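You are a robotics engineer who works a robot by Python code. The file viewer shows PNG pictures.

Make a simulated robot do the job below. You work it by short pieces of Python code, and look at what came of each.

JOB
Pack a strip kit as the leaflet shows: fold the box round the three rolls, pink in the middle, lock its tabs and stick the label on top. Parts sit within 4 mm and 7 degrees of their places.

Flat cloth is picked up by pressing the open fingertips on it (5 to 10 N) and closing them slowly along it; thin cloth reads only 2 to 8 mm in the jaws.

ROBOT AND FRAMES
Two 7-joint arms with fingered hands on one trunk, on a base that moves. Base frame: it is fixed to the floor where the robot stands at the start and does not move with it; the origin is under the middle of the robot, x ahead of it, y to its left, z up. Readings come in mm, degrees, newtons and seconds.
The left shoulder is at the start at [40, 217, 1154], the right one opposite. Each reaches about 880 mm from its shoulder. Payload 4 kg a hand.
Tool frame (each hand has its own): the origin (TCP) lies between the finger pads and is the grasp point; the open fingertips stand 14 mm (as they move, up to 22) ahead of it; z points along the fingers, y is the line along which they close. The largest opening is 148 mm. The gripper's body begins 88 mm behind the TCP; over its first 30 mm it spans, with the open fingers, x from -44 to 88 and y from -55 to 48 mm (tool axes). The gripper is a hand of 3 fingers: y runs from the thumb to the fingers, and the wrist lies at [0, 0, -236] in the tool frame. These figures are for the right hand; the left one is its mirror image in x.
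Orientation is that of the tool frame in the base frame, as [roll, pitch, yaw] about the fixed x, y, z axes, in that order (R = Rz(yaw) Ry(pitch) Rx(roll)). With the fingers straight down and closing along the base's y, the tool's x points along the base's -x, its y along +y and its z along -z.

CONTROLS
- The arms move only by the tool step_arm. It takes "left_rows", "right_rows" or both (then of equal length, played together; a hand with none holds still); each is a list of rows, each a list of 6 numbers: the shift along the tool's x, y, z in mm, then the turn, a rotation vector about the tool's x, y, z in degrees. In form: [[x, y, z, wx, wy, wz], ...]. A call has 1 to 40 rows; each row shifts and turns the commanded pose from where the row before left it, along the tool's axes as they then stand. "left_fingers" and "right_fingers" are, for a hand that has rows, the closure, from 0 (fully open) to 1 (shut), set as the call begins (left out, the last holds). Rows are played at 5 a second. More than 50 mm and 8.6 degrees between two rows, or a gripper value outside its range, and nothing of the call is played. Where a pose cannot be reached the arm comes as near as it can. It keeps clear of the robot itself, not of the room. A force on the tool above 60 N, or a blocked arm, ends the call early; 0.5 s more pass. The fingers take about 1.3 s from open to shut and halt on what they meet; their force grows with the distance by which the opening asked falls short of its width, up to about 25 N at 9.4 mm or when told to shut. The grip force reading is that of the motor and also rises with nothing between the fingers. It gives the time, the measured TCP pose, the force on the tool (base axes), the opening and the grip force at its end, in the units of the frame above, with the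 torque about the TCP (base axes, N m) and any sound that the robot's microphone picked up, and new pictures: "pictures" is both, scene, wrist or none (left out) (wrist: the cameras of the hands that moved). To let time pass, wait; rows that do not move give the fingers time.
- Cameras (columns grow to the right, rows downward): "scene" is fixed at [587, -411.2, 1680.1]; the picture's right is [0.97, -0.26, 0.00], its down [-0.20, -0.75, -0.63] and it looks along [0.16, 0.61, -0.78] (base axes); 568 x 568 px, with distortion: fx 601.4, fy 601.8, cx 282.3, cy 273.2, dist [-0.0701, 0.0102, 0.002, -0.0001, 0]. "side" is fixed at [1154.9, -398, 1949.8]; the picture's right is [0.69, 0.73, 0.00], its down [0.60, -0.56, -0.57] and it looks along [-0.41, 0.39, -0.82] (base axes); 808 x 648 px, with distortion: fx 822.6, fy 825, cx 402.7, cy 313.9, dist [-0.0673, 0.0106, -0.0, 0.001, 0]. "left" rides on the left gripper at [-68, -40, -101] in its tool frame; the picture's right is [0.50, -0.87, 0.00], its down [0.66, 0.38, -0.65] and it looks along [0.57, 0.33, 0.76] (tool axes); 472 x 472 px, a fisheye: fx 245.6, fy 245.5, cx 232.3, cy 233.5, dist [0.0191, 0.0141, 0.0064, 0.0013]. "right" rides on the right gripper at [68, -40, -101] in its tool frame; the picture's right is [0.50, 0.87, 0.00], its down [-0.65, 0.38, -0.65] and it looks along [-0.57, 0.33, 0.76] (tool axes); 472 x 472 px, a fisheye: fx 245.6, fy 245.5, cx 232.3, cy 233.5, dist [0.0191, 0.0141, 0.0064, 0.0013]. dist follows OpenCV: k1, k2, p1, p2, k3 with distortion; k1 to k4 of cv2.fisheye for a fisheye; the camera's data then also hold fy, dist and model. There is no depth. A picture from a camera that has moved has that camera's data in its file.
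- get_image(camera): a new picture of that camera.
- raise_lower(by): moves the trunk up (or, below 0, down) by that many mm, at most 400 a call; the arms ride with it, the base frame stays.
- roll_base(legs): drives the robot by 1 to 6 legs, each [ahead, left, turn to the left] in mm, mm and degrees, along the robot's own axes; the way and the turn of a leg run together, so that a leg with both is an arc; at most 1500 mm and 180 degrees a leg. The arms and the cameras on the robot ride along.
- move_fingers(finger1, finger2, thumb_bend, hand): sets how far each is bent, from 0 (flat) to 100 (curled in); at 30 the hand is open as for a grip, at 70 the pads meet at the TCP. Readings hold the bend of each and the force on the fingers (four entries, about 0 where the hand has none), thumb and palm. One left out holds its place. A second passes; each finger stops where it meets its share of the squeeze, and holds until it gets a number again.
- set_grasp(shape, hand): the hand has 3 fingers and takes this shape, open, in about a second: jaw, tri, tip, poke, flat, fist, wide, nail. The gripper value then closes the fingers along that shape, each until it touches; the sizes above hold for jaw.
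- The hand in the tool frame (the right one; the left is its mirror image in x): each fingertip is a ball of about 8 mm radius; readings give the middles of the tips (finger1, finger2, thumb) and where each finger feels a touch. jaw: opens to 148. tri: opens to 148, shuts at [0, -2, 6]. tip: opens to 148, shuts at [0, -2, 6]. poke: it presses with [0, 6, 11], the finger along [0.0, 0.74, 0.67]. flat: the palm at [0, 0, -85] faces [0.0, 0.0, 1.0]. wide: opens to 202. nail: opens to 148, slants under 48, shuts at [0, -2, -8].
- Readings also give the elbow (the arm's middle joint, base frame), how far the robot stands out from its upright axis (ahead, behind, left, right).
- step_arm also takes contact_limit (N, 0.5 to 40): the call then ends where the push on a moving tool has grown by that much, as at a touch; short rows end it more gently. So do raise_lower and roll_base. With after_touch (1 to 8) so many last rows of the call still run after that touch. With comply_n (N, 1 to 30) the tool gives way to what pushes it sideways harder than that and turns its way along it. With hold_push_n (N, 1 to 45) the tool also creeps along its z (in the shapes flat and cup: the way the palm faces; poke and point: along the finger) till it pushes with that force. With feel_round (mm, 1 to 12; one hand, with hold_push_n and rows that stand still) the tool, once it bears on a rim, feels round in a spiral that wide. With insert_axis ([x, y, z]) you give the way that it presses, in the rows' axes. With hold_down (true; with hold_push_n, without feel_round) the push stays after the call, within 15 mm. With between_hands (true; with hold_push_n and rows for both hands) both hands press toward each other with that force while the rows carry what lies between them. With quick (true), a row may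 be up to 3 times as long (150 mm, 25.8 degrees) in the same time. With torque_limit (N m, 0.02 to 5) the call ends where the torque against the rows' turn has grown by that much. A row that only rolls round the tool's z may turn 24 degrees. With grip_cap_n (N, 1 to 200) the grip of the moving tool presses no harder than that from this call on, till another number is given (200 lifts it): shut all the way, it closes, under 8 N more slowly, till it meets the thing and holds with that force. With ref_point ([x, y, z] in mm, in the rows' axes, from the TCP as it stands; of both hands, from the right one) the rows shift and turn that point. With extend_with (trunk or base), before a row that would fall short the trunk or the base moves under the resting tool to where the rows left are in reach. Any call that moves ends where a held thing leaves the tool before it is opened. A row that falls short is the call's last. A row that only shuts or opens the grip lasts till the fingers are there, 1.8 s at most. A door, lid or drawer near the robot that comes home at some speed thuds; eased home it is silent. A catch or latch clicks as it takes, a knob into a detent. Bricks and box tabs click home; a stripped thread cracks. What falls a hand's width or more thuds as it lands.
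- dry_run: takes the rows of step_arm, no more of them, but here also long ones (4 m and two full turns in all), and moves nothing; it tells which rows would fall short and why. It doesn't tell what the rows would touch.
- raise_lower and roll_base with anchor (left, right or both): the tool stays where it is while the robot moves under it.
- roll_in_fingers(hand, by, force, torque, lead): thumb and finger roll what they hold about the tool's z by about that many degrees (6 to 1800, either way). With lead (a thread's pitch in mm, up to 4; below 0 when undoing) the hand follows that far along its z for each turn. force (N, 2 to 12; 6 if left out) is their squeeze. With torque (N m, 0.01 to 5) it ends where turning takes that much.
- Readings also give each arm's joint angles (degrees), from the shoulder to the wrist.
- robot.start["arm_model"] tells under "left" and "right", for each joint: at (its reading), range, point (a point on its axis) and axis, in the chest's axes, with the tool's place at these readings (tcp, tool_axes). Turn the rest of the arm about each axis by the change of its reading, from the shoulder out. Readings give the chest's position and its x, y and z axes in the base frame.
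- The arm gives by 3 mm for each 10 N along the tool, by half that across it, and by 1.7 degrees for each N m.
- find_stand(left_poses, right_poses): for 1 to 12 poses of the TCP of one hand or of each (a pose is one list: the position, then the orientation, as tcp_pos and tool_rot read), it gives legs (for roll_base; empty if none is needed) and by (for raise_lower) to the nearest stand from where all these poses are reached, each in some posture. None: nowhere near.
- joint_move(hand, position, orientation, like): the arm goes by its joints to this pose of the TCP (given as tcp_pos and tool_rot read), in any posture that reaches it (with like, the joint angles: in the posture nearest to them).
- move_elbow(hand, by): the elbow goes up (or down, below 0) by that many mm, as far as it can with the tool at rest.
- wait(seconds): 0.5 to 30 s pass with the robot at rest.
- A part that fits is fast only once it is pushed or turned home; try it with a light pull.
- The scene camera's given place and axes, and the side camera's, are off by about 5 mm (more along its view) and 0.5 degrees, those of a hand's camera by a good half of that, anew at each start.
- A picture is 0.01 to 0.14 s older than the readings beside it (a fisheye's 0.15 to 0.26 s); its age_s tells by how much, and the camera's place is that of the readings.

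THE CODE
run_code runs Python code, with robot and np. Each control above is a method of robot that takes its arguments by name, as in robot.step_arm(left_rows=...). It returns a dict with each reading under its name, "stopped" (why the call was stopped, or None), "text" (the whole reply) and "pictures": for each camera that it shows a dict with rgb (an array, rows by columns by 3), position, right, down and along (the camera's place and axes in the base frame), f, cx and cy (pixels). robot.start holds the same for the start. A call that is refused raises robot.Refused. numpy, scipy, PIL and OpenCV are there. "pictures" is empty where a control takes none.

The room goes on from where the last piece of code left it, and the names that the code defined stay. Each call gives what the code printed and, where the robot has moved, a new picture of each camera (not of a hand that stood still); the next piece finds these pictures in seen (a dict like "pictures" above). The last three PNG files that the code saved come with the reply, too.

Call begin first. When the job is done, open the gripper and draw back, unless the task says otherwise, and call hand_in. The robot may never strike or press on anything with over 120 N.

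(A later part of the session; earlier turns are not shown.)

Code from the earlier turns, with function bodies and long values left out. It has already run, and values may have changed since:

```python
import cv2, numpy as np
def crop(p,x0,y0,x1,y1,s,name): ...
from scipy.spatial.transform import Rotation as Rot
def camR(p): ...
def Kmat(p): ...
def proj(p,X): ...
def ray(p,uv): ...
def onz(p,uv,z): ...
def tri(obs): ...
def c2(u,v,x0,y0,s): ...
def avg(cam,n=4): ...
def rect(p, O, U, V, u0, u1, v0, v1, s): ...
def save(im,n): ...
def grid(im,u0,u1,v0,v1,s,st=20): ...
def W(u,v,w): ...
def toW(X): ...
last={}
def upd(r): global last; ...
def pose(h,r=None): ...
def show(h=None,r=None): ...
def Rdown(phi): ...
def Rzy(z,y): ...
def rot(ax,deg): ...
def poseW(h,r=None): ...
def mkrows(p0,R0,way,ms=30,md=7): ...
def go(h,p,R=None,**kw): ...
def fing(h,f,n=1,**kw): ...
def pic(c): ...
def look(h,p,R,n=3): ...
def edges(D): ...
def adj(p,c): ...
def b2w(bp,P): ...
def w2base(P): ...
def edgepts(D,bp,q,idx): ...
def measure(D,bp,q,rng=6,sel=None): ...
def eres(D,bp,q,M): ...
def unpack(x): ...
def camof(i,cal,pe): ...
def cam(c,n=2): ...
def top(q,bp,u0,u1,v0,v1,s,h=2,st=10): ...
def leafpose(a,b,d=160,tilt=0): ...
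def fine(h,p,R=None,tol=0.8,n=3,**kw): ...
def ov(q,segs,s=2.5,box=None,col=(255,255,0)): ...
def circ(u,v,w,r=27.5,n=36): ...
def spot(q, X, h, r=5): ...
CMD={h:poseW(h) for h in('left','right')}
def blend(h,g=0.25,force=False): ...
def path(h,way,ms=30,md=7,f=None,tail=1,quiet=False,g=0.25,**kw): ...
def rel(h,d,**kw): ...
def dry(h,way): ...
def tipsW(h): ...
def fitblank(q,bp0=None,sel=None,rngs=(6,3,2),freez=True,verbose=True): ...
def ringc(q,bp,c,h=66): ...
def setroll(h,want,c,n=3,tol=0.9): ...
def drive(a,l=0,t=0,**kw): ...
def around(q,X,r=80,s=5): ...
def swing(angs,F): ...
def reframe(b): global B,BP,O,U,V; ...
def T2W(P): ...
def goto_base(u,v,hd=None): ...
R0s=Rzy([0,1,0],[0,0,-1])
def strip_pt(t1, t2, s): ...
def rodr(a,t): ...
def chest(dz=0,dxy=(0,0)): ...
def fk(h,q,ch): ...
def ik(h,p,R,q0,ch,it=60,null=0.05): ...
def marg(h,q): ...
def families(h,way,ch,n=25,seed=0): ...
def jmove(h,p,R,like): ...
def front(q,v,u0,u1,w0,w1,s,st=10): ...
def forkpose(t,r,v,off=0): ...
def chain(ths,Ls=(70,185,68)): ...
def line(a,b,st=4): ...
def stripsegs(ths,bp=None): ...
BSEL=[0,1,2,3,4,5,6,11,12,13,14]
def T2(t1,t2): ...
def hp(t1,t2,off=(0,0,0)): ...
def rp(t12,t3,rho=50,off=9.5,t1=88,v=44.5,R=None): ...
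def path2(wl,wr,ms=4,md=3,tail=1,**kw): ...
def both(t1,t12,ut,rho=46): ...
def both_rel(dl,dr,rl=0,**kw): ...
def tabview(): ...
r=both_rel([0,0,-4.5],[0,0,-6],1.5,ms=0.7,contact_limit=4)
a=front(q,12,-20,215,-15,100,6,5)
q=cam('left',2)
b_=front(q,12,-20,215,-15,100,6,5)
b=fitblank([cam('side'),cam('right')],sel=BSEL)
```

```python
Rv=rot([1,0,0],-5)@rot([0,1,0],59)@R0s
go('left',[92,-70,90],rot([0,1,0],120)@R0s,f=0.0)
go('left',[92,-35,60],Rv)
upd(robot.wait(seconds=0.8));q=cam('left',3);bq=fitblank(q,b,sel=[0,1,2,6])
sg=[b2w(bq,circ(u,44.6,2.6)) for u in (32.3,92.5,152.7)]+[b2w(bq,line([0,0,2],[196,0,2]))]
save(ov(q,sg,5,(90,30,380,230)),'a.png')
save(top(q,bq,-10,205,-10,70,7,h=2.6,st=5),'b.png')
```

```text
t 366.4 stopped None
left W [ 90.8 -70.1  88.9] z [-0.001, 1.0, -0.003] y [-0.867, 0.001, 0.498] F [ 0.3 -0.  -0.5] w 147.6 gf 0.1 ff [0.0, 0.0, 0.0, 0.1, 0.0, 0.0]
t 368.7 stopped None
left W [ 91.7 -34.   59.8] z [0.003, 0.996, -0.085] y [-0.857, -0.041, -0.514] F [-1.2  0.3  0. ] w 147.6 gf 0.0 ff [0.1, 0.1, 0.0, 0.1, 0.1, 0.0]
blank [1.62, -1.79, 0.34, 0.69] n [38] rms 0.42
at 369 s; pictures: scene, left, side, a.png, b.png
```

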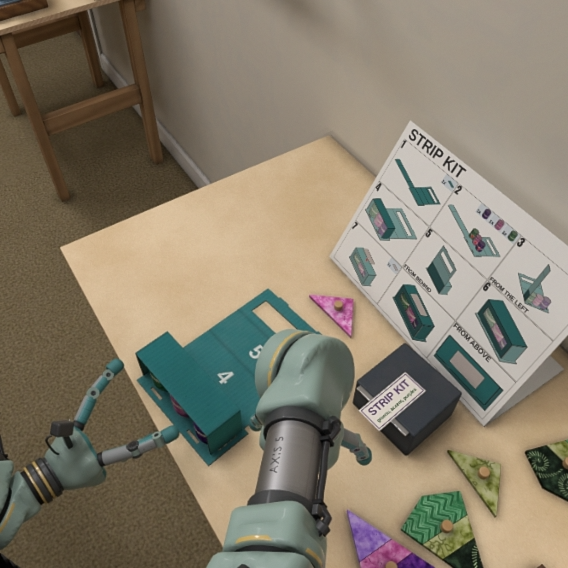

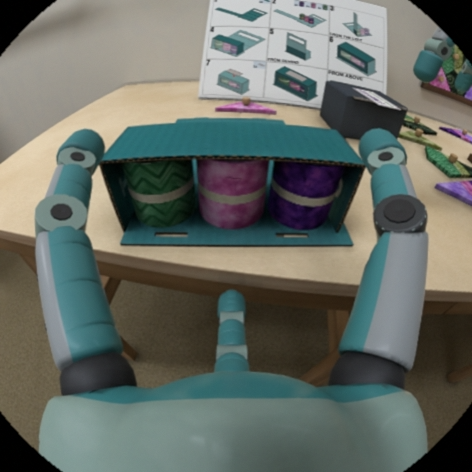

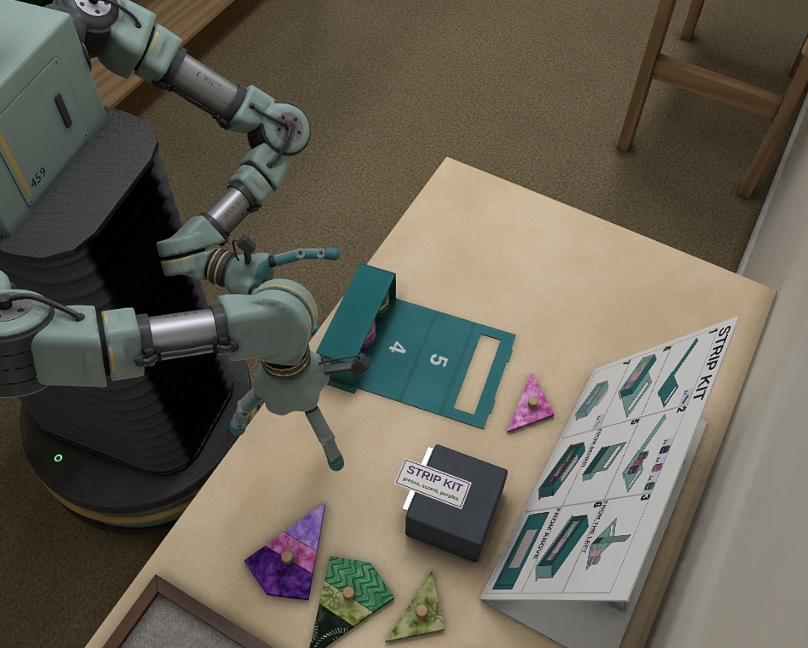

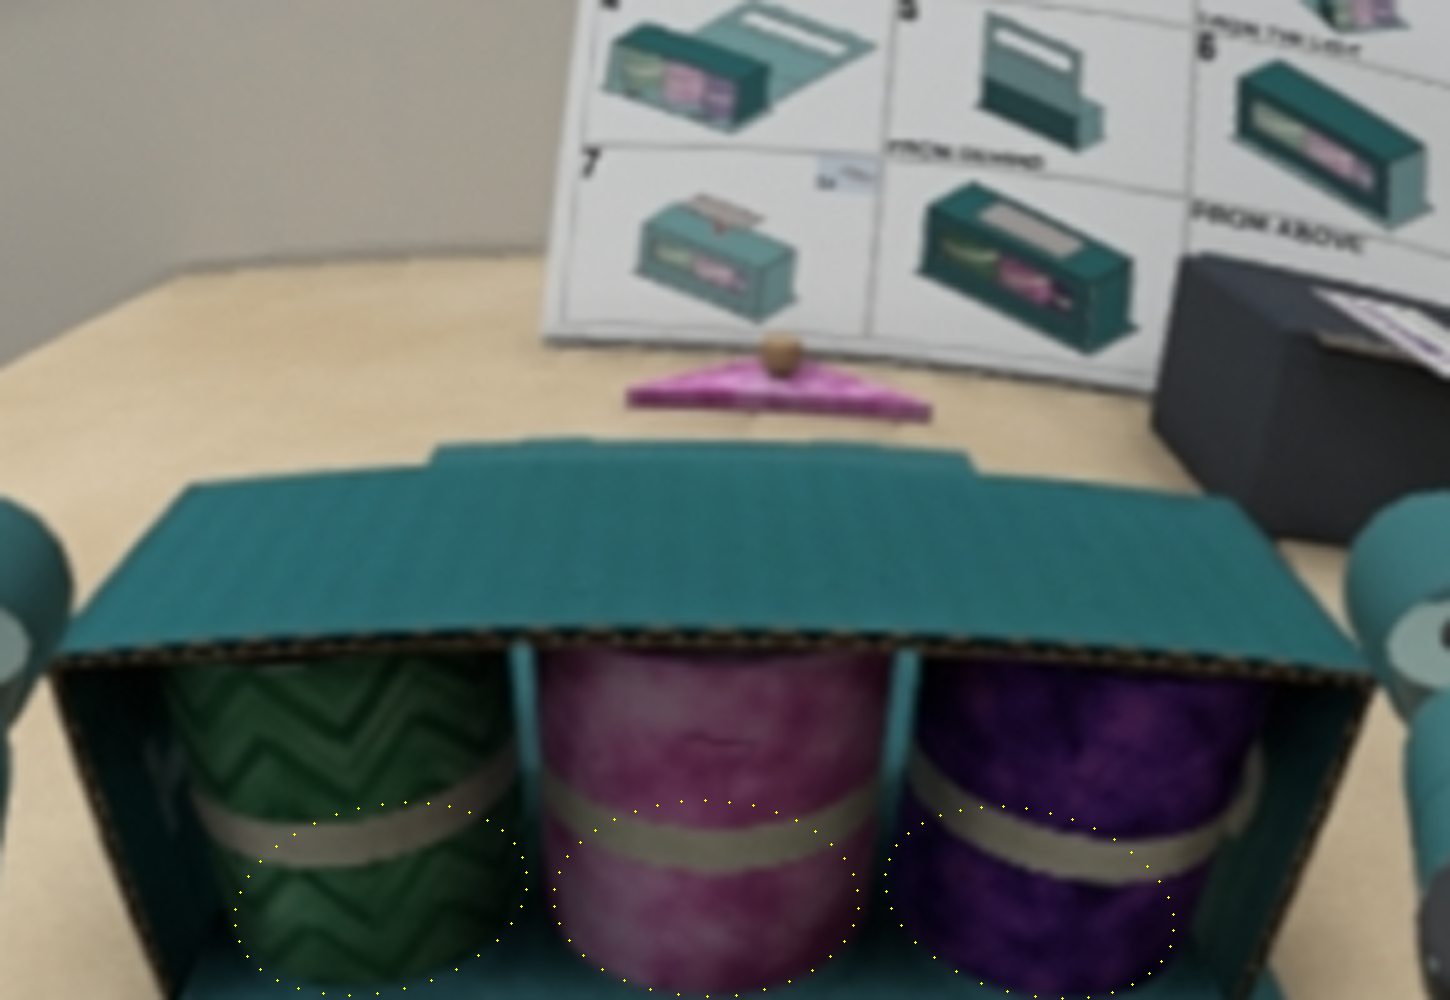

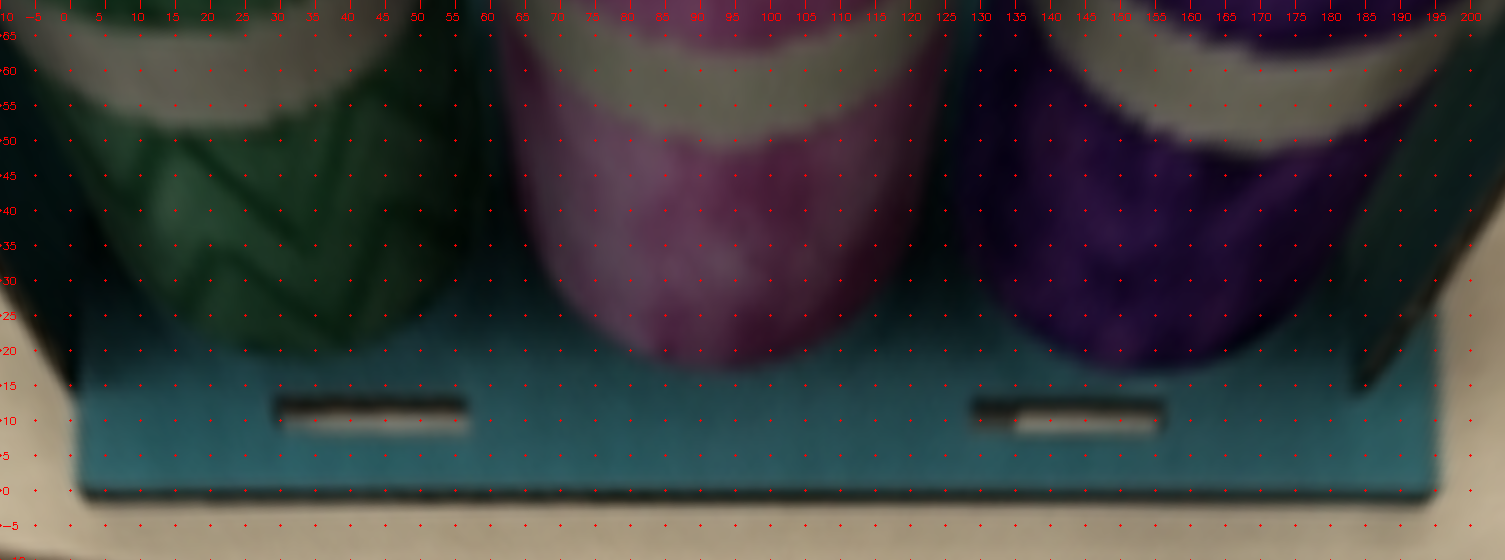

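```python
go('left',[40,-90,200],Rv)
reframe(b)
H4=np.array([0,78.5,1.3]);L4,L5,L6=73,67.5,71
def chainB(t4,t5,t6):
    P_=[H4.copy()];a=0
    for t,L in zip((t4,t5,t6),(L4,L5,L6)):
        a+=t;P_.append(P_[-1]+L*(rot([1,0,0],a)@np.array([0,1,0.])))
    return np.array(P_)
def onwin(t4,t5,t6,loc,R):
    Rr=rot([1,0,0],t4+t5+t6);return chainB(t4,t5,t6)[2]+Rr@np.array(loc,float),Rr@R
for phi in (180,300,60):
  lift=[(np.array([2,251,60.]),Rdown(phi))]+[onwin(t,t/12,0,[2,32,0],Rdown(phi)) for t in (0,15,30,45,60,75,88)]
  cc=toW(last['chest position'])
  for bu,bv in ((230,-385),):
    ch=chest(0,(bu-cc[0],bv+5-cc[1]))
    F=families('left',lift,ch,n=14)
    for m_,Q in F[:3]: print(phi,bu,round(m_,1),Q[0],Q[4],Q[-1],'elb',fk('left',Q[-1],ch)[2][3])
print(last['left_joint angles'])
```

```text
!! pose differs left [  2.6   2.2 -10. ] [-0.4 -0.1  0. ]
t 371.3 stopped None
left W [ 42.6 -87.8 190. ] z [-0.006, 0.996, -0.089] y [-0.858, -0.051, -0.512] F [-0.  -0.5 -0.8] w 147.6 gf 0.1 ff [0.0, 0.0, 0.0, 0.1, 0.0, 0.0]
  >> left hand out of reach, approached as far as the arm can: row 6 (row 6: joint 4 at its end (1 is at the shoulder); short by 10.0 mm and 0.0 degrees)
180 230 0.0 [  69.2  -17.1   50.    55.7   -6.1 -130.9  111.1] [  32.7  -16.4   18.1  122.6   34.9 -127.2  111.2] [-12.2   1.3   2.7 143.4  13.9 -41.7 100.4] elb [   4.5 -391.7   -9. ]
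180 230 -1 [  87.7   25.4  -98.1   55.7 -116.2   97.5  -89.1] [  99.4   48.5 -117.3  122.8 -164.    76.7  -15.6] [ 107.5  -23.  -147.   144.  -164.   140.3   93.1] elb [175.3 -22.8 429.3]
180 230 -1 [  89.7   25.  -103.2   55.7  125.8  -94.3  148.7] [  38.3   34.   -31.   122.6   60.5 -115.4  170.1] [-12.1  10.   -3.7 143.4  -0.5 -42.6 118.9] elb [ -47.4 -389.8   -3.9]
300 230 0.0 [ 61.    7.1 -12.   55.7 130.2 154.2 -28.5] [ 30.2  -6.2   8.6 122.6 129.7 129.8 -27.4] [-11.1  18.2  -9.9 143.3 144.2  46.2  51.4] elb [ -94.5 -381.6    6.7]
300 230 0.0 [  81.5   25.4  -82.8   55.7  116.  -107.4  -85.5] [ 69.   51.  -76.9 122.6  58.7 -93.  -48.7] [  33.9   56.5  -80.3  143.3  -22.2 -101.1  -28.9] elb [-272.5 -211.8  170. ]
300 230 0.0 [  67.4  -15.5   44.    55.7    2.4 -135.2 -124. ] [  29.8   -2.5    5.3  122.6   46.3 -130.1 -108.6] [ -11.    19.1  -10.7  143.4  -12.8  -46.8 -102.5] elb [-100.1 -380.1    8.3]
60 230 0.0 [ 66.7 -14.8  41.8  55.8  82.4 136.8  74.7] [ 31.2 -11.4  13.2 122.6 126.9 128.8  86.4] [-12.2   9.9  -3.5 143.3 157.7  42.5 156.6] elb [ -46.5 -390.    -4. ]
60 230 0.0 [  71.5   22.1  -56.9   55.7  104.9 -125.    40.2] [ 58.1  48.4 -62.1 122.6  59.9 -99.3  65.7] [ 23.7  54.9 -67.5 143.3 -24.9 -93.3  83.2] elb [-267.1 -238.   146.2]
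60 230 -1 [ 90.1 -21.7 104.2  55.7 -69.9 -93.8 -34.8] [ 120.   -23.   147.   123.1   -8.4  -62.5 -142.5] [  73.2  -23.   134.   144.   130.1 -164.   -57.5] elb [139.9 -20.8 234.4]
[40.6, 20.5, -79.1, 144.4, 82.8, 140.5, -53.4]
at 371 s; pictures: scene, left, side
```

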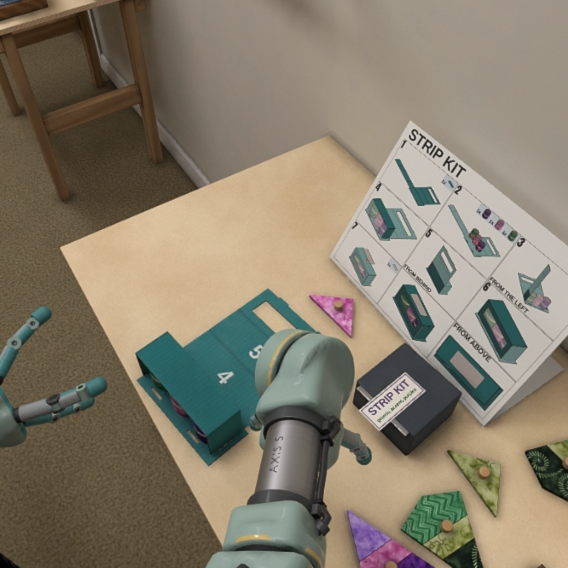

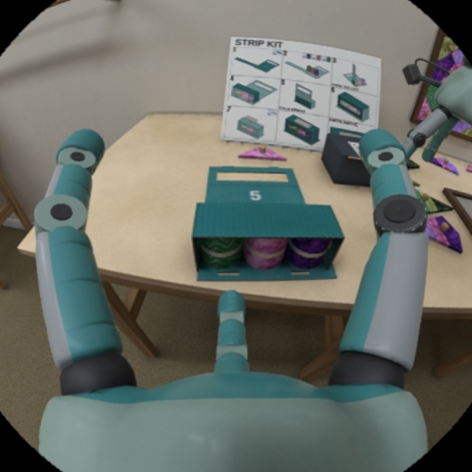

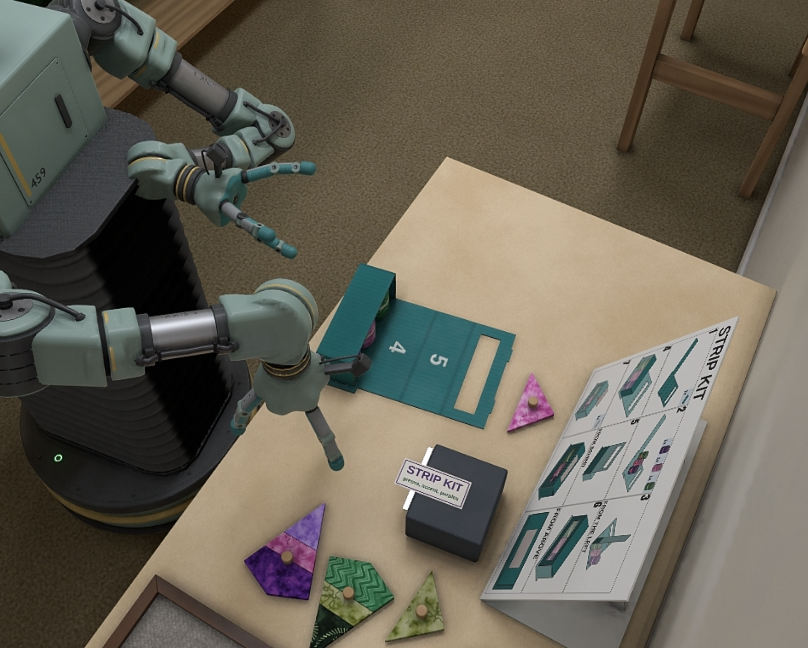

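```python
def follow(h,way,q0,ch,null=0.05):
    q=np.array(q0,float);Q=[];ok=True
    for p,R in way:
        q,e=ik(h,np.array(p,float),R,q,ch,40,null);Q.append(q);ok&=e<1
    return (min(marg(h,q) for q in Q) if ok else -1),np.array(Q)
def pairpose(phi,v,w,tilt=0,u=92.5,r=82):
    R=rot([1,0,0],tilt)@Rdown(phi)
    mid=rot([1,0,0],tilt)@np.array([0,r/2,-6.])
    return np.array([u,v,w])-mid,R
lift=[(np.array([2,251,60.]),Rdown(300))]+[onwin(t,t/12,0,[2,32,0],Rdown(300)) for t in (0,15,30,45,60,75,88)]
for bu,bv,dz in ((200,-398,0),(170,-398,0),(200,-390,30)):
    ch=chest(dz,(bu-cc[0],bv+5-cc[1]))
    m_,Q=follow('left',lift,[81.5,25.4,-82.8,55.7,116.,-107.4,-85.5],ch);print(bu,bv,dz,round(m_,1),Q[1],Q[-1],fk('left',Q[-1],ch)[2][3])
    for phi in (330,90,210):
        wrap=[pairpose(phi,*a) for a in ((90,205,0),(0,175,5),(-50,85,10),(-35,35,12),(0,14,12))]
        m2,Q2=follow('left',wrap,np.r_[Q[0][:6],{330:-55,90:65,210:-170}[phi]],ch);print('   wrap',phi,round(m2,1),Q2[0],Q2[2],Q2[-1])
    m3,Q3=follow('right',[([236,9,87],Rdown(330)),([260,170,87],Rdown(330)),([135,171,68],Rdown(330))],last['right_joint angles'],ch);print('   R',round(m3,1),Q3[0],Q3[-1])
```

```text
200 -398 0 2.2 [  73.8   17.1  -73.6   44.1  104.2 -104.8  -91.3] [  33.9   49.8  -77.7  141.5  -19.9 -102.3  -33.8] [-274.  -206.1  143.8]
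   wrap 330 -1 [ 105.    30.7  -93.1  108.6  139.2 -109.8   -6.6] [  95.    27.7 -106.4  144.   103.  -101.    33.1] [  78.6   31.5 -103.4  135.8   91.1 -105.7   21.3]
   wrap 90 -1 [ 106.8   30.6  -95.5  108.6  138.8 -107.1  111.6] [  99.6   26.3 -111.5  144.    99.6  -94.3  151.9] [  79.9   31.2 -105.   135.8   90.4 -104.   141.3]
   wrap 210 -1 [ 102.1   30.7  -89.   108.6  140.  -114.3 -123.6] [  93.2   28.1 -104.4  144.   104.4 -103.6  -86.4] [  78.    31.6 -102.8  135.8   91.4 -106.4  -98.7]
   R 16.5 [  98.6   17.7 -106.7  112.8 -113.5   88.1    7.3] [  91.2   -6.5 -105.4   52.9 -107.7   94.   -30.4]
170 -398 0 2.9 [  74.1   13.9  -74.1   43.1  103.9 -104.8  -89.1] [  36.7   43.9  -81.3  140.8  -17.3 -108.7  -34. ] [-276.  -182.2  130.1]
   wrap 330 -1 [ 104.8   26.2  -92.7  106.5  139.  -109.2   -4.5] [  96.1   21.2 -106.7  144.   103.5  -99.3   35.9] [  80.1   25.6 -104.8  133.3   92.1 -105.1   24.7]
   wrap 90 -1 [ 106.8   26.   -95.4  106.5  138.7 -106.2  113.5] [ 101.4   19.4 -112.3  144.    99.6  -91.2  154.4] [  81.9   25.1 -106.9  133.3   91.2 -102.6  144.7]
   wrap 210 -1 [ 102.1   26.2  -89.   106.5  139.6 -113.6 -121.5] [  94.4   21.6 -104.9  144.   104.7 -101.9  -83.5] [  79.6   25.7 -104.1  133.3   92.4 -105.8  -95.2]
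   R 21.6 [  98.8   22.5 -107.2  115.6 -114.4   88.3    5.5] [  91.9   -1.4 -105.6   59.2 -108.    92.9  -28.8]
200 -390 30 4.4 [  70.9   17.4  -73.8   45.   101.5 -101.4  -92.3] [ 28.2  49.2 -76.9 137.9 -26.9 -98.6 -32.6] [-271.8 -218.2  158.3]
   wrap 330 -1 [ 101.1   31.3  -92.9  111.7  134.5 -108.2   -4.9] [  88.7   27.2 -108.1  144.    97.9 -104.6   36.1] [  72.2   31.7 -103.1  134.6   86.2 -107.5   21.1]
   wrap 90 -1 [ 102.9   31.2  -95.4  111.7  134.1 -105.4  113.4] [  92.2   26.1 -112.   144.    95.2  -99.6  155.6] [  71.8   31.7 -102.5  134.6   86.4 -108.1  141.1]
   wrap 210 -1 [  98.3   31.3  -89.2  111.7  135.3 -112.4 -122.3] [  87.3   27.6 -106.5  144.    99.  -106.6  -83.6] [  72.    31.7 -102.8  134.6   86.3 -107.8  -98.9]
   R 17.0 [  95.2   17.4 -108.4  113.6 -117.3   86.4   10.3] [  88.3   -6.  -105.8   54.7 -109.3   91.2  -27.4]
at 371 s; pictures: none, as the robot has not moved
```

```python
go('right',[300,-90,200],Rdown(330))
go('left',[-150,-30,200],Rv)
pj=np.array([-200,-20,230.])
qj,e=ik('left',pj,Rdown(300),[95,50,-90,110,130,-105,-60],chest());print(qj,e)
jmove('left',pj,Rdown(300),qj)
goto_base(200,-398);show()
```

```text
t 373.3 stopped None
right W [299.6 -92.1 197.8] z [-0.004, -0.004, -1.0] y [0.867, -0.499, -0.002] F [ 0.2 -0.   1.6] w 147.4 gf 0.1 ff [0.0, 0.0, 0.0, 0.1, 0.0, 0.0]
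  !! pose differs left [188.3 -53.9 -10.9] [-0.1  0.   0.2]
t 373.8 stopped None
left W [ 38.3 -83.9 189.1] z [-0.002, 0.996, -0.089] y [-0.859, -0.047, -0.51] F [-0.4  0.   0.6] w 147.6 gf 0.1 ff [0.0, 0.1, 0.1, 0.1, 0.0, 0.1]
  >> left hand out of reach, approached as far as the arm can: row 1 (row 1: joint 4 at its end (1 is at the shoulder); short by 25.0 mm and 0.0 degrees)
[ 107.9   49.4  -97.7   89.8  141.5 -118.1  -69.6] 3.783184169820187e-13
t 381.0 stopped None
left W [-200.4  -20.4  230.3] z [0.003, -0.005, -1.0] y [0.5, -0.866, 0.005] F [-0.7 -0.9  0.2] w 147.5 gf 0.0 ff [0.0, 0.1, 0.1, 0.0, 0.1, 0.1]
[109.0, 49.5, -98.2, 90.9, 142.5, -118.4, -68.4]
None [ 199.6 -399.6 -800. ] 26.8
t 383.8 stopped None
left W [-112.9  121.5  229.9] z [0.003, -0.005, -1.0] y [0.498, -0.867, 0.005] F [-0.6  0.3  0.9] w 147.5 gf 0.0 ff [0.0, 0.1, 0.1, 0.0, 0.0, 0.0]
right W [387.4  50.5 197.7] z [0.001, 0.002, -1.0] y [0.867, -0.499, -0.0] F [-0.4  0.2  0.2] w 147.4 gf 0.0 ff [0.0, 0.1, 0.0, 0.0, 0.1, 0.0]
at 384 s; pictures: scene, right, left, side
```

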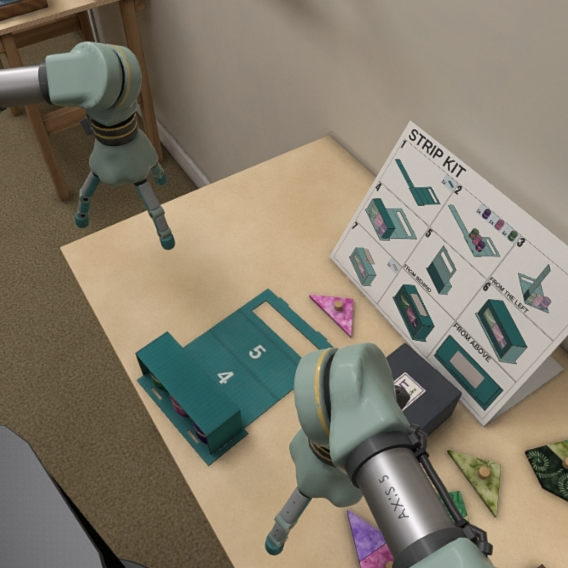

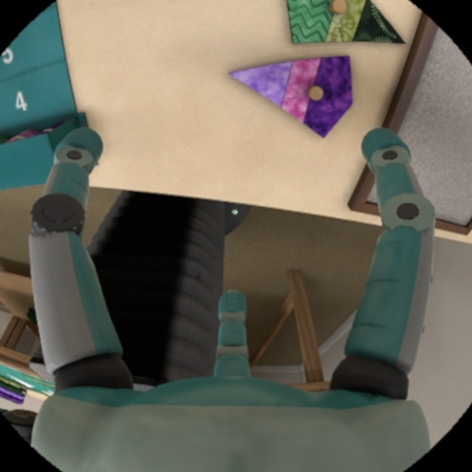

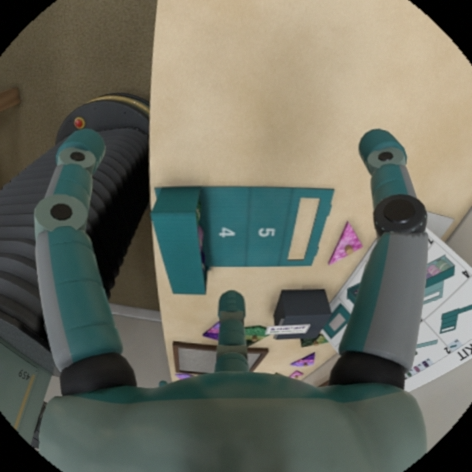

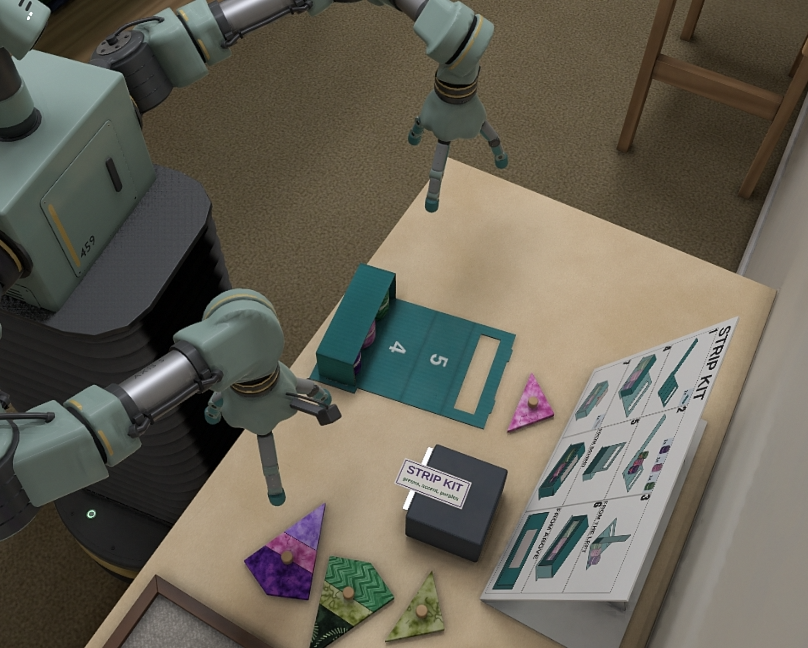

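```python
def blend(h,g=0.25,force=False):
    p,R=CMD[h];pm,Rm=poseW(h);rv=Rot.from_matrix(R.T@Rm).as_rotvec()
    if force: CMD[h]=(pm,Rm)
    elif np.linalg.norm(pm-p)>7 or np.degrees(np.linalg.norm(rv))>3:
        CMD[h]=(pm,Rm);show(h);raise RuntimeError(f'pose differs {h} {pm-p} {np.degrees(rv)}')
    else: CMD[h]=(p+g*(pm-p),R@Rot.from_rotvec(g*rv).as_matrix())
WSEL=[2,3,4,5,6,11,12,13,14]
b=fitblank([cam('side'),cam('scene')],sel=BSEL)
upd(robot.set_grasp(shape='nail',hand='left'));fing('left',0.69,n=3);print(last['left_fingertips'],last['left_grip_width'])
print(dry('left',[([2,251,120],Rdown(300))]+lift))
path('left',[([2,251,120],Rdown(300)),([2,251,25],None)],ms=20)
upd(robot.wait(seconds=0.8));q=cam('left',3);bq=fitblank(q,sel=WSEL);print(tipsW('left'),last['left_joint angles'])
tp=tipsW('left')
save(ov(q,[circ(t[0],t[1],0,8,16) for t in tp],4,(80,80,400,340)),'a.png')
```

```text
blank [-1.05, 0.13, -0.14, -0.49] n [131, 129] rms 0.27
[[-25.2, 15.2, -8.6], [26.8, 14.1, -8.2], [-0.3, -31.1, -7.3]] 46.9
every row is in reach
t 392.0 stopped None
left W [ -0.  254.1  23.7] z [0.002, 0.003, -1.0] y [0.501, -0.865, -0.002] F [ 0.2 -0.1 -0.5] w 47.0 gf 0.1 ff [0.0, 0.0, 0.0, 0.0, 0.0, 0.0]
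blank [-1.44, -1.76, -0.16, -0.13] n [61] rms 0.16
[[-13.7 226.9  32. ]
 [ 30.6 255.4  32.3]
 [-15.5 280.9  31.4]] [82.8, 19.9, -93.2, 48.9, 118.0, -97.1, -90.8]
at 393 s; pictures: scene, left, side, a.png
```

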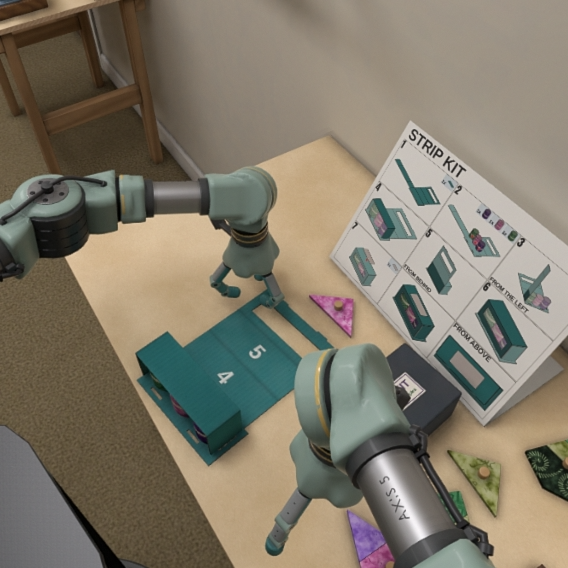

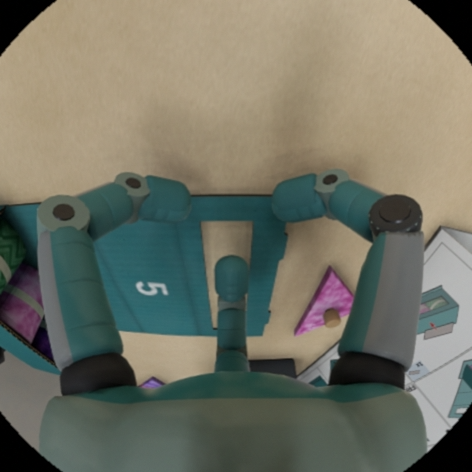

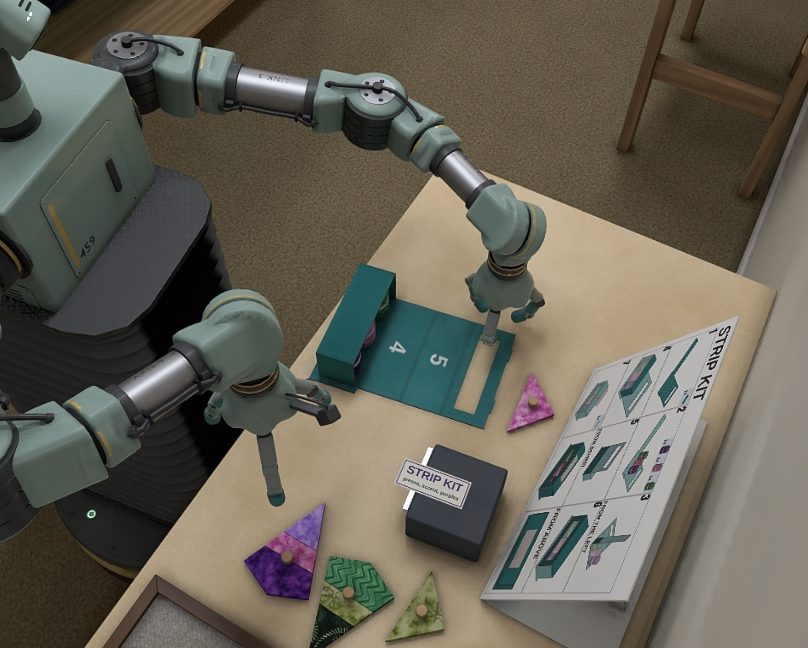

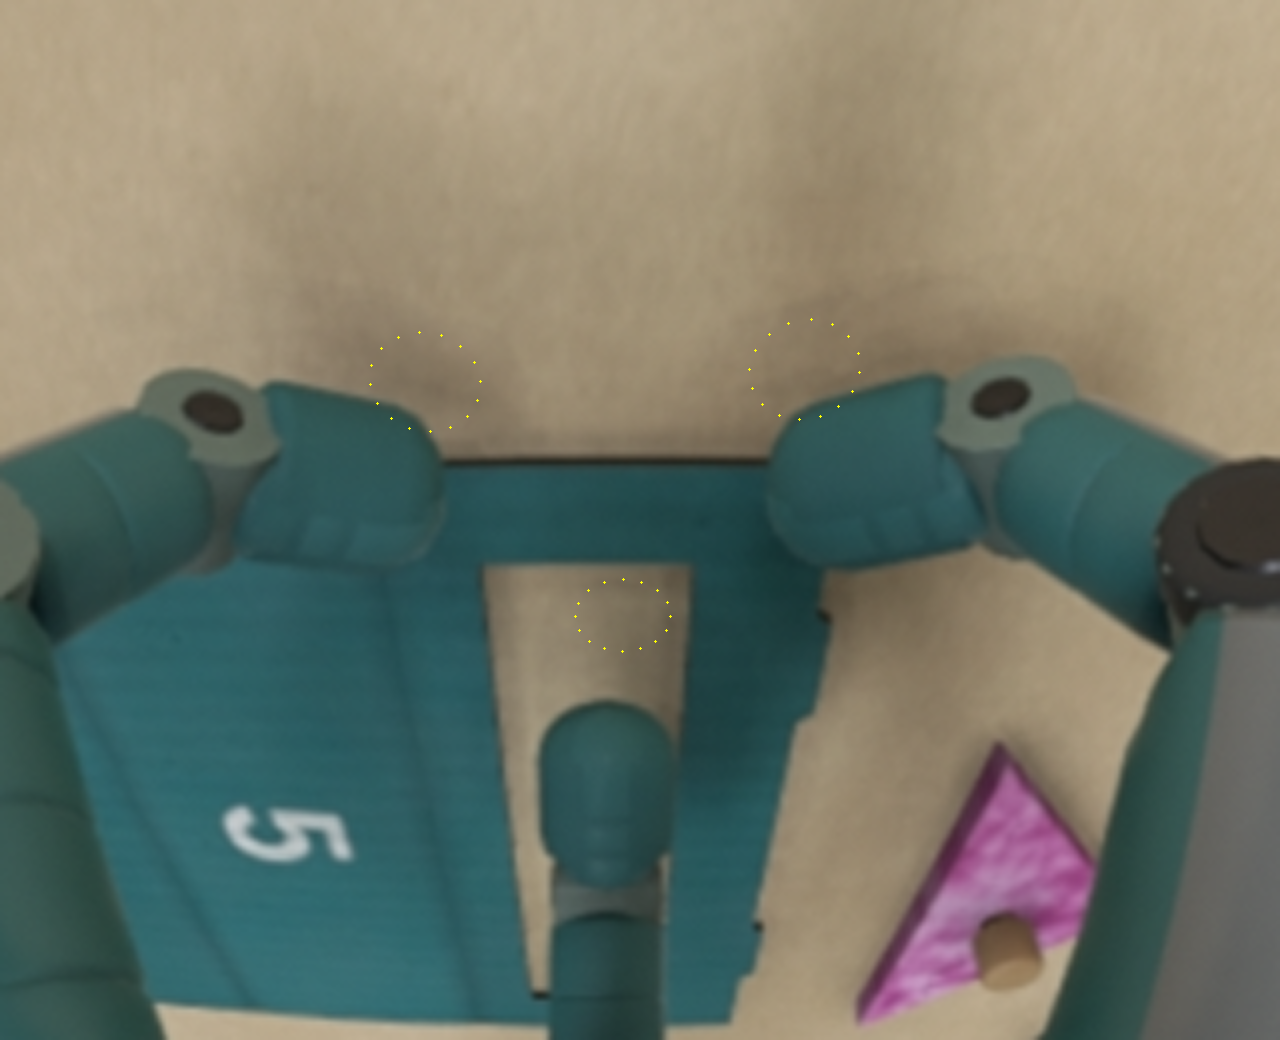

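```python
rel('left',[0.3,-5,-17],ms=5,g=0)
r=rel('left',[0,0,-12],ms=1,contact_limit=2,tail=0);print(tipsW('left'))
r=upd(robot.step_arm(left_rows=[[0]*6]*4,hold_push_n=3));show('left')
q=cam('left',2);a=cv2.resize(q['rgb'][130:330,110:360],None,fx=4,fy=4,interpolation=cv2.INTER_CUBIC)
r=upd(robot.step_arm(left_rows=[[0]*6]*8,left_fingers=1.0,grip_cap_n=5,hold_push_n=3));show('left');blend('left',force=True)
print(last['left_fingertips'],last.get('left_touch'),tipsW('left'))
q=cam('left',2);b_=cv2.resize(q['rgb'][130:330,110:360],None,fx=4,fy=4,interpolation=cv2.INTER_CUBIC);bq=fitblank(q,sel=WSEL)
save(np.vstack([a,b_]),'a.png')
```

```text
t 393.9 stopped None
left W [  1.3 246.6   9.1] z [0.002, 0.003, -1.0] y [0.5, -0.866, -0.002] F [-1.3 -0.1 -0.4] w 47.0 gf 0.1 ff [0.1, 0.1, 0.1, 0.0, 0.0, 0.0]
t 396.4 stopped stopped in row 10 (left hand): the force on the tool changed by as much as was asked; the commanded pose now lies on the row's line, as far along as the tool got
left W [ -0.2 247.7  -0.3] z [0.001, 0.002, -1.0] y [0.5, -0.866, -0.002] F [-0.  -1.1  0.1] w 47.5 gf 0.0 ff [0.1, 0.0, 0.0, 0.0, 0.0, 0.0]
[[-16.4 220.9   7.4]
 [ 30.  248.9   7.9]
 [-16.  274.5   7.1]]
t 397.8 stopped None
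left W [  0.8 248.1  -1.2] z [0.001, 0.005, -1.0] y [0.5, -0.866, -0.003] F [ 0.7 -0.   1.3] w 41.9 gf 0.0 ff [0.0, 0.1, 0.0, 0.0, 1.6, 0.0]
t 399.9 stopped None
left W [  1.5 247.3  -0.4] z [0.001, 0.005, -1.0] y [0.501, -0.865, -0.003] F [-0.8 -0.   3. ] w 19.9 gf 4.9 ff [0.1, 5.8, 0.0, 0.0, 7.6, 0.1]
[[-13.1, 6.9, -9.8], [19.8, 11.2, -9.2], [0.5, -14.4, -7.9]] [None, [15.3, 8.6, -3.6], [2.5, -9.8, -0.7]] [[ -6.4 234.7   9.3]
 [ 24.2 247.5   8.8]
 [ -5.3 260.    7.6]]
blank [-0.76, 0.12, -0.27, -0.55] n [47] rms 0.15
at 400 s; pictures: scene, left, side, a.png
```

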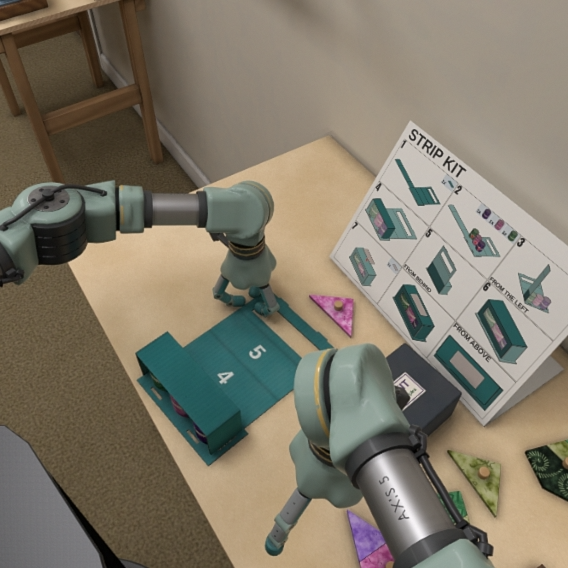

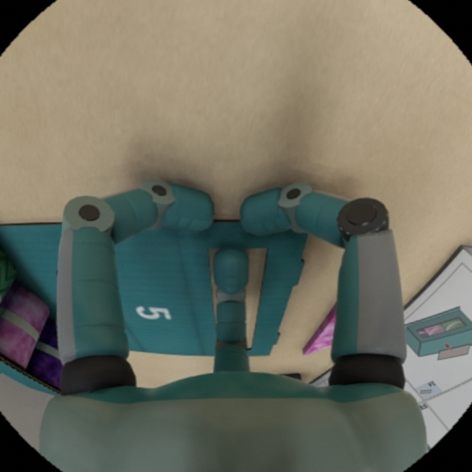

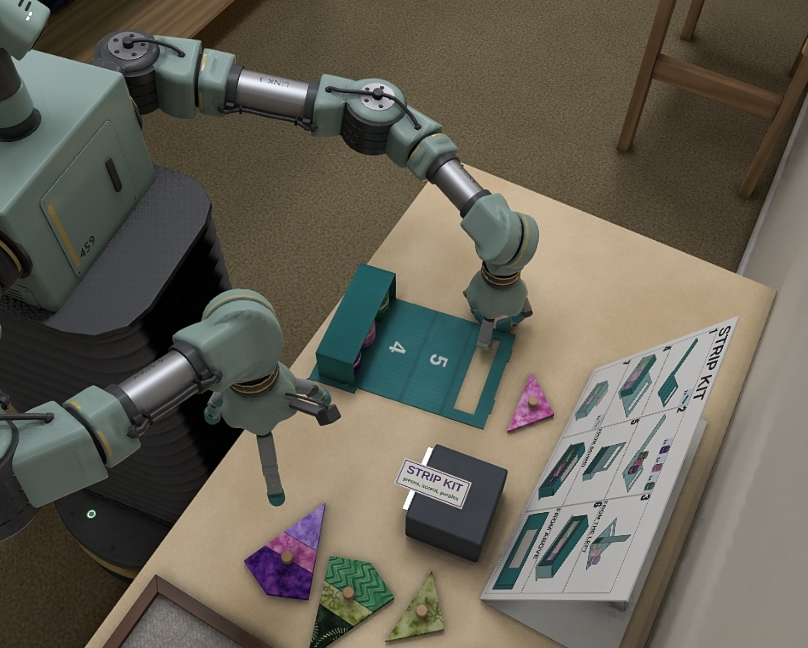

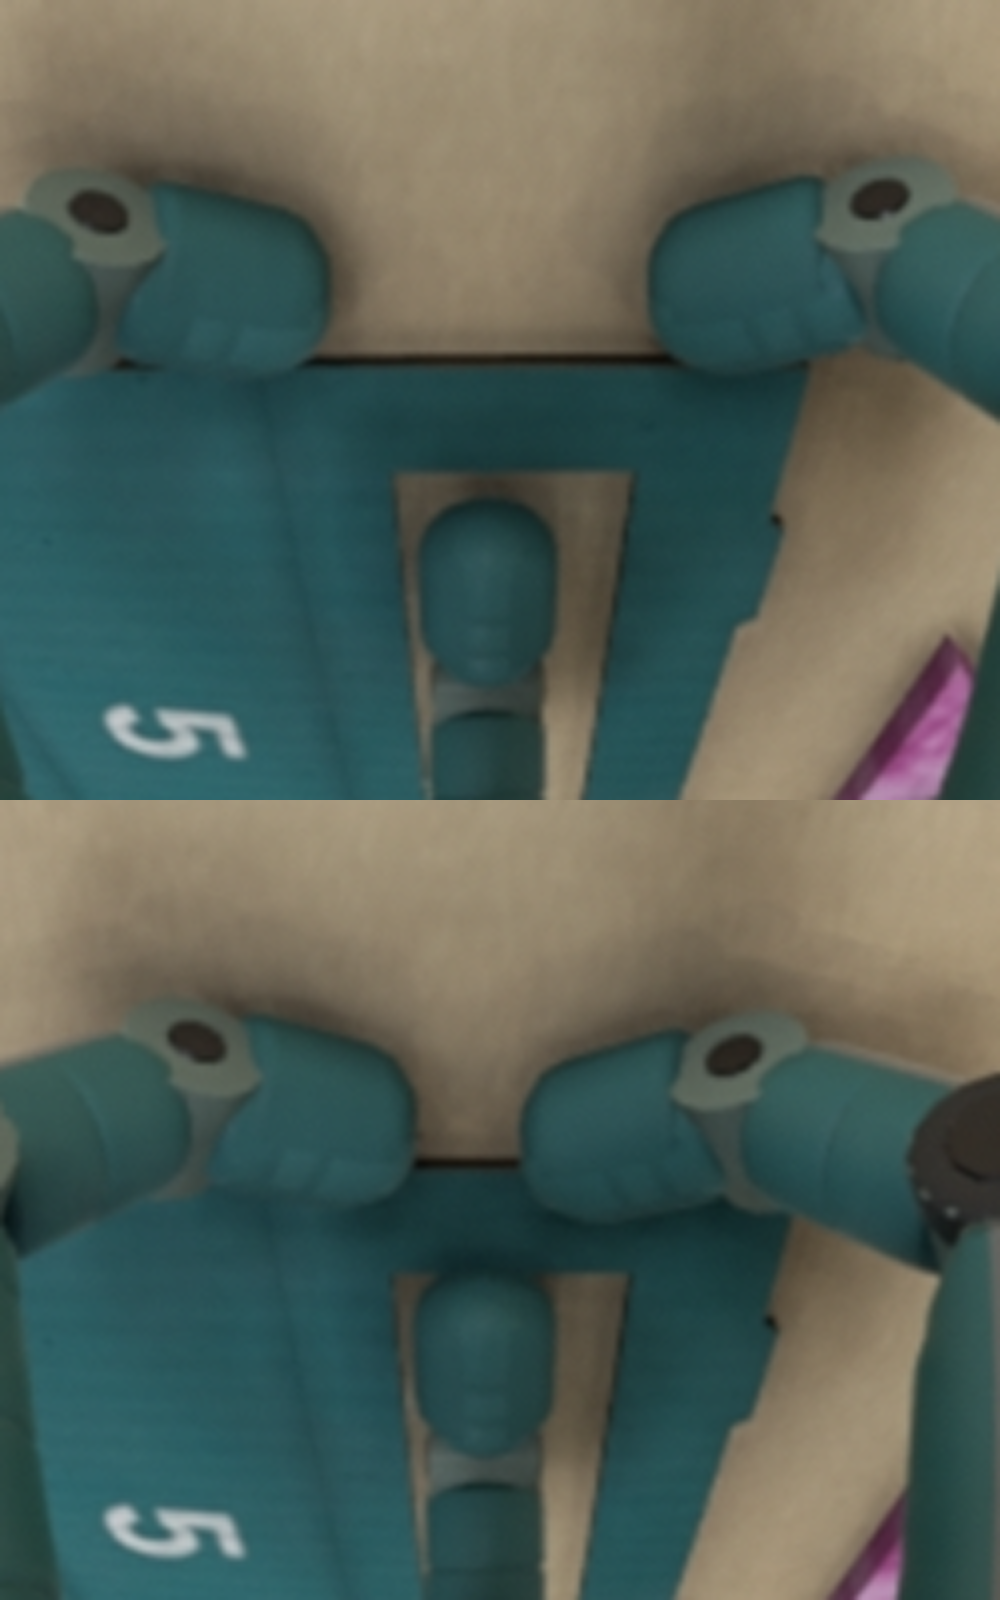

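```python
GL=CMD['left'][0]-chainB(0,0,0)[2]+np.array([0,0,0.8]);RL=CMD['left'][1].copy();print(GL)
def lp(t4,t5=None): return onwin(t4,t4/12 if t5 is None else t5,0,GL,RL)
path('left',[lp(t) for t in (1,2,3,4,5,6)],ms=3,g=0)
upd(robot.wait(seconds=0.8));print(last['left_mean force'],last['left_fingertips'],last.get('left_touch'))
q=cam('left',2);save(cv2.resize(q['rgb'][130:400,0:400],None,fx=3.5,fy=3.5,interpolation=cv2.INTER_CUBIC),'a.png')
def lidsegs(t4,t5,t6,bp=None):
    P_=chainB(t4,t5,t6);s=[]
    for u in (0,185):
        for i in range(3): s.append(line(P_[i]+[u,0,0],P_[i+1]+[u,0,0]))
    for i in range(4): s.append(line(P_[i],P_[i]+[185,0,0]))
    s+=[line([0,0,1],[196,0,1]),line([196,0,1],[196,79,1])]
    return s if bp is None else [b2w(bp,x) for x in s]
save(ov(cam('side'),lidsegs(6,.5,0),4,(290,220,560,450)),'b.png')
```

```text
[ 1.5 28.3 -0.9]
t 402.8 stopped None
left W [  0.7 245.3  18.8] z [-0.005, 0.112, -0.994] y [0.505, -0.857, -0.099] F [-0.3  1.   0.1] w 18.8 gf 5.0 ff [0.1, 4.4, 0.0, 0.0, 4.3, 0.0]
[0.28, -0.09, -0.12] [[-12.1, 6.2, -11.0], [19.0, 11.3, -7.7], [0.5, -14.4, -7.9]] [None, [16.1, 7.2, -2.1], [4.7, -9.2, -0.4]]
at 404 s; pictures: scene, left, side, a.png, b.png
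```

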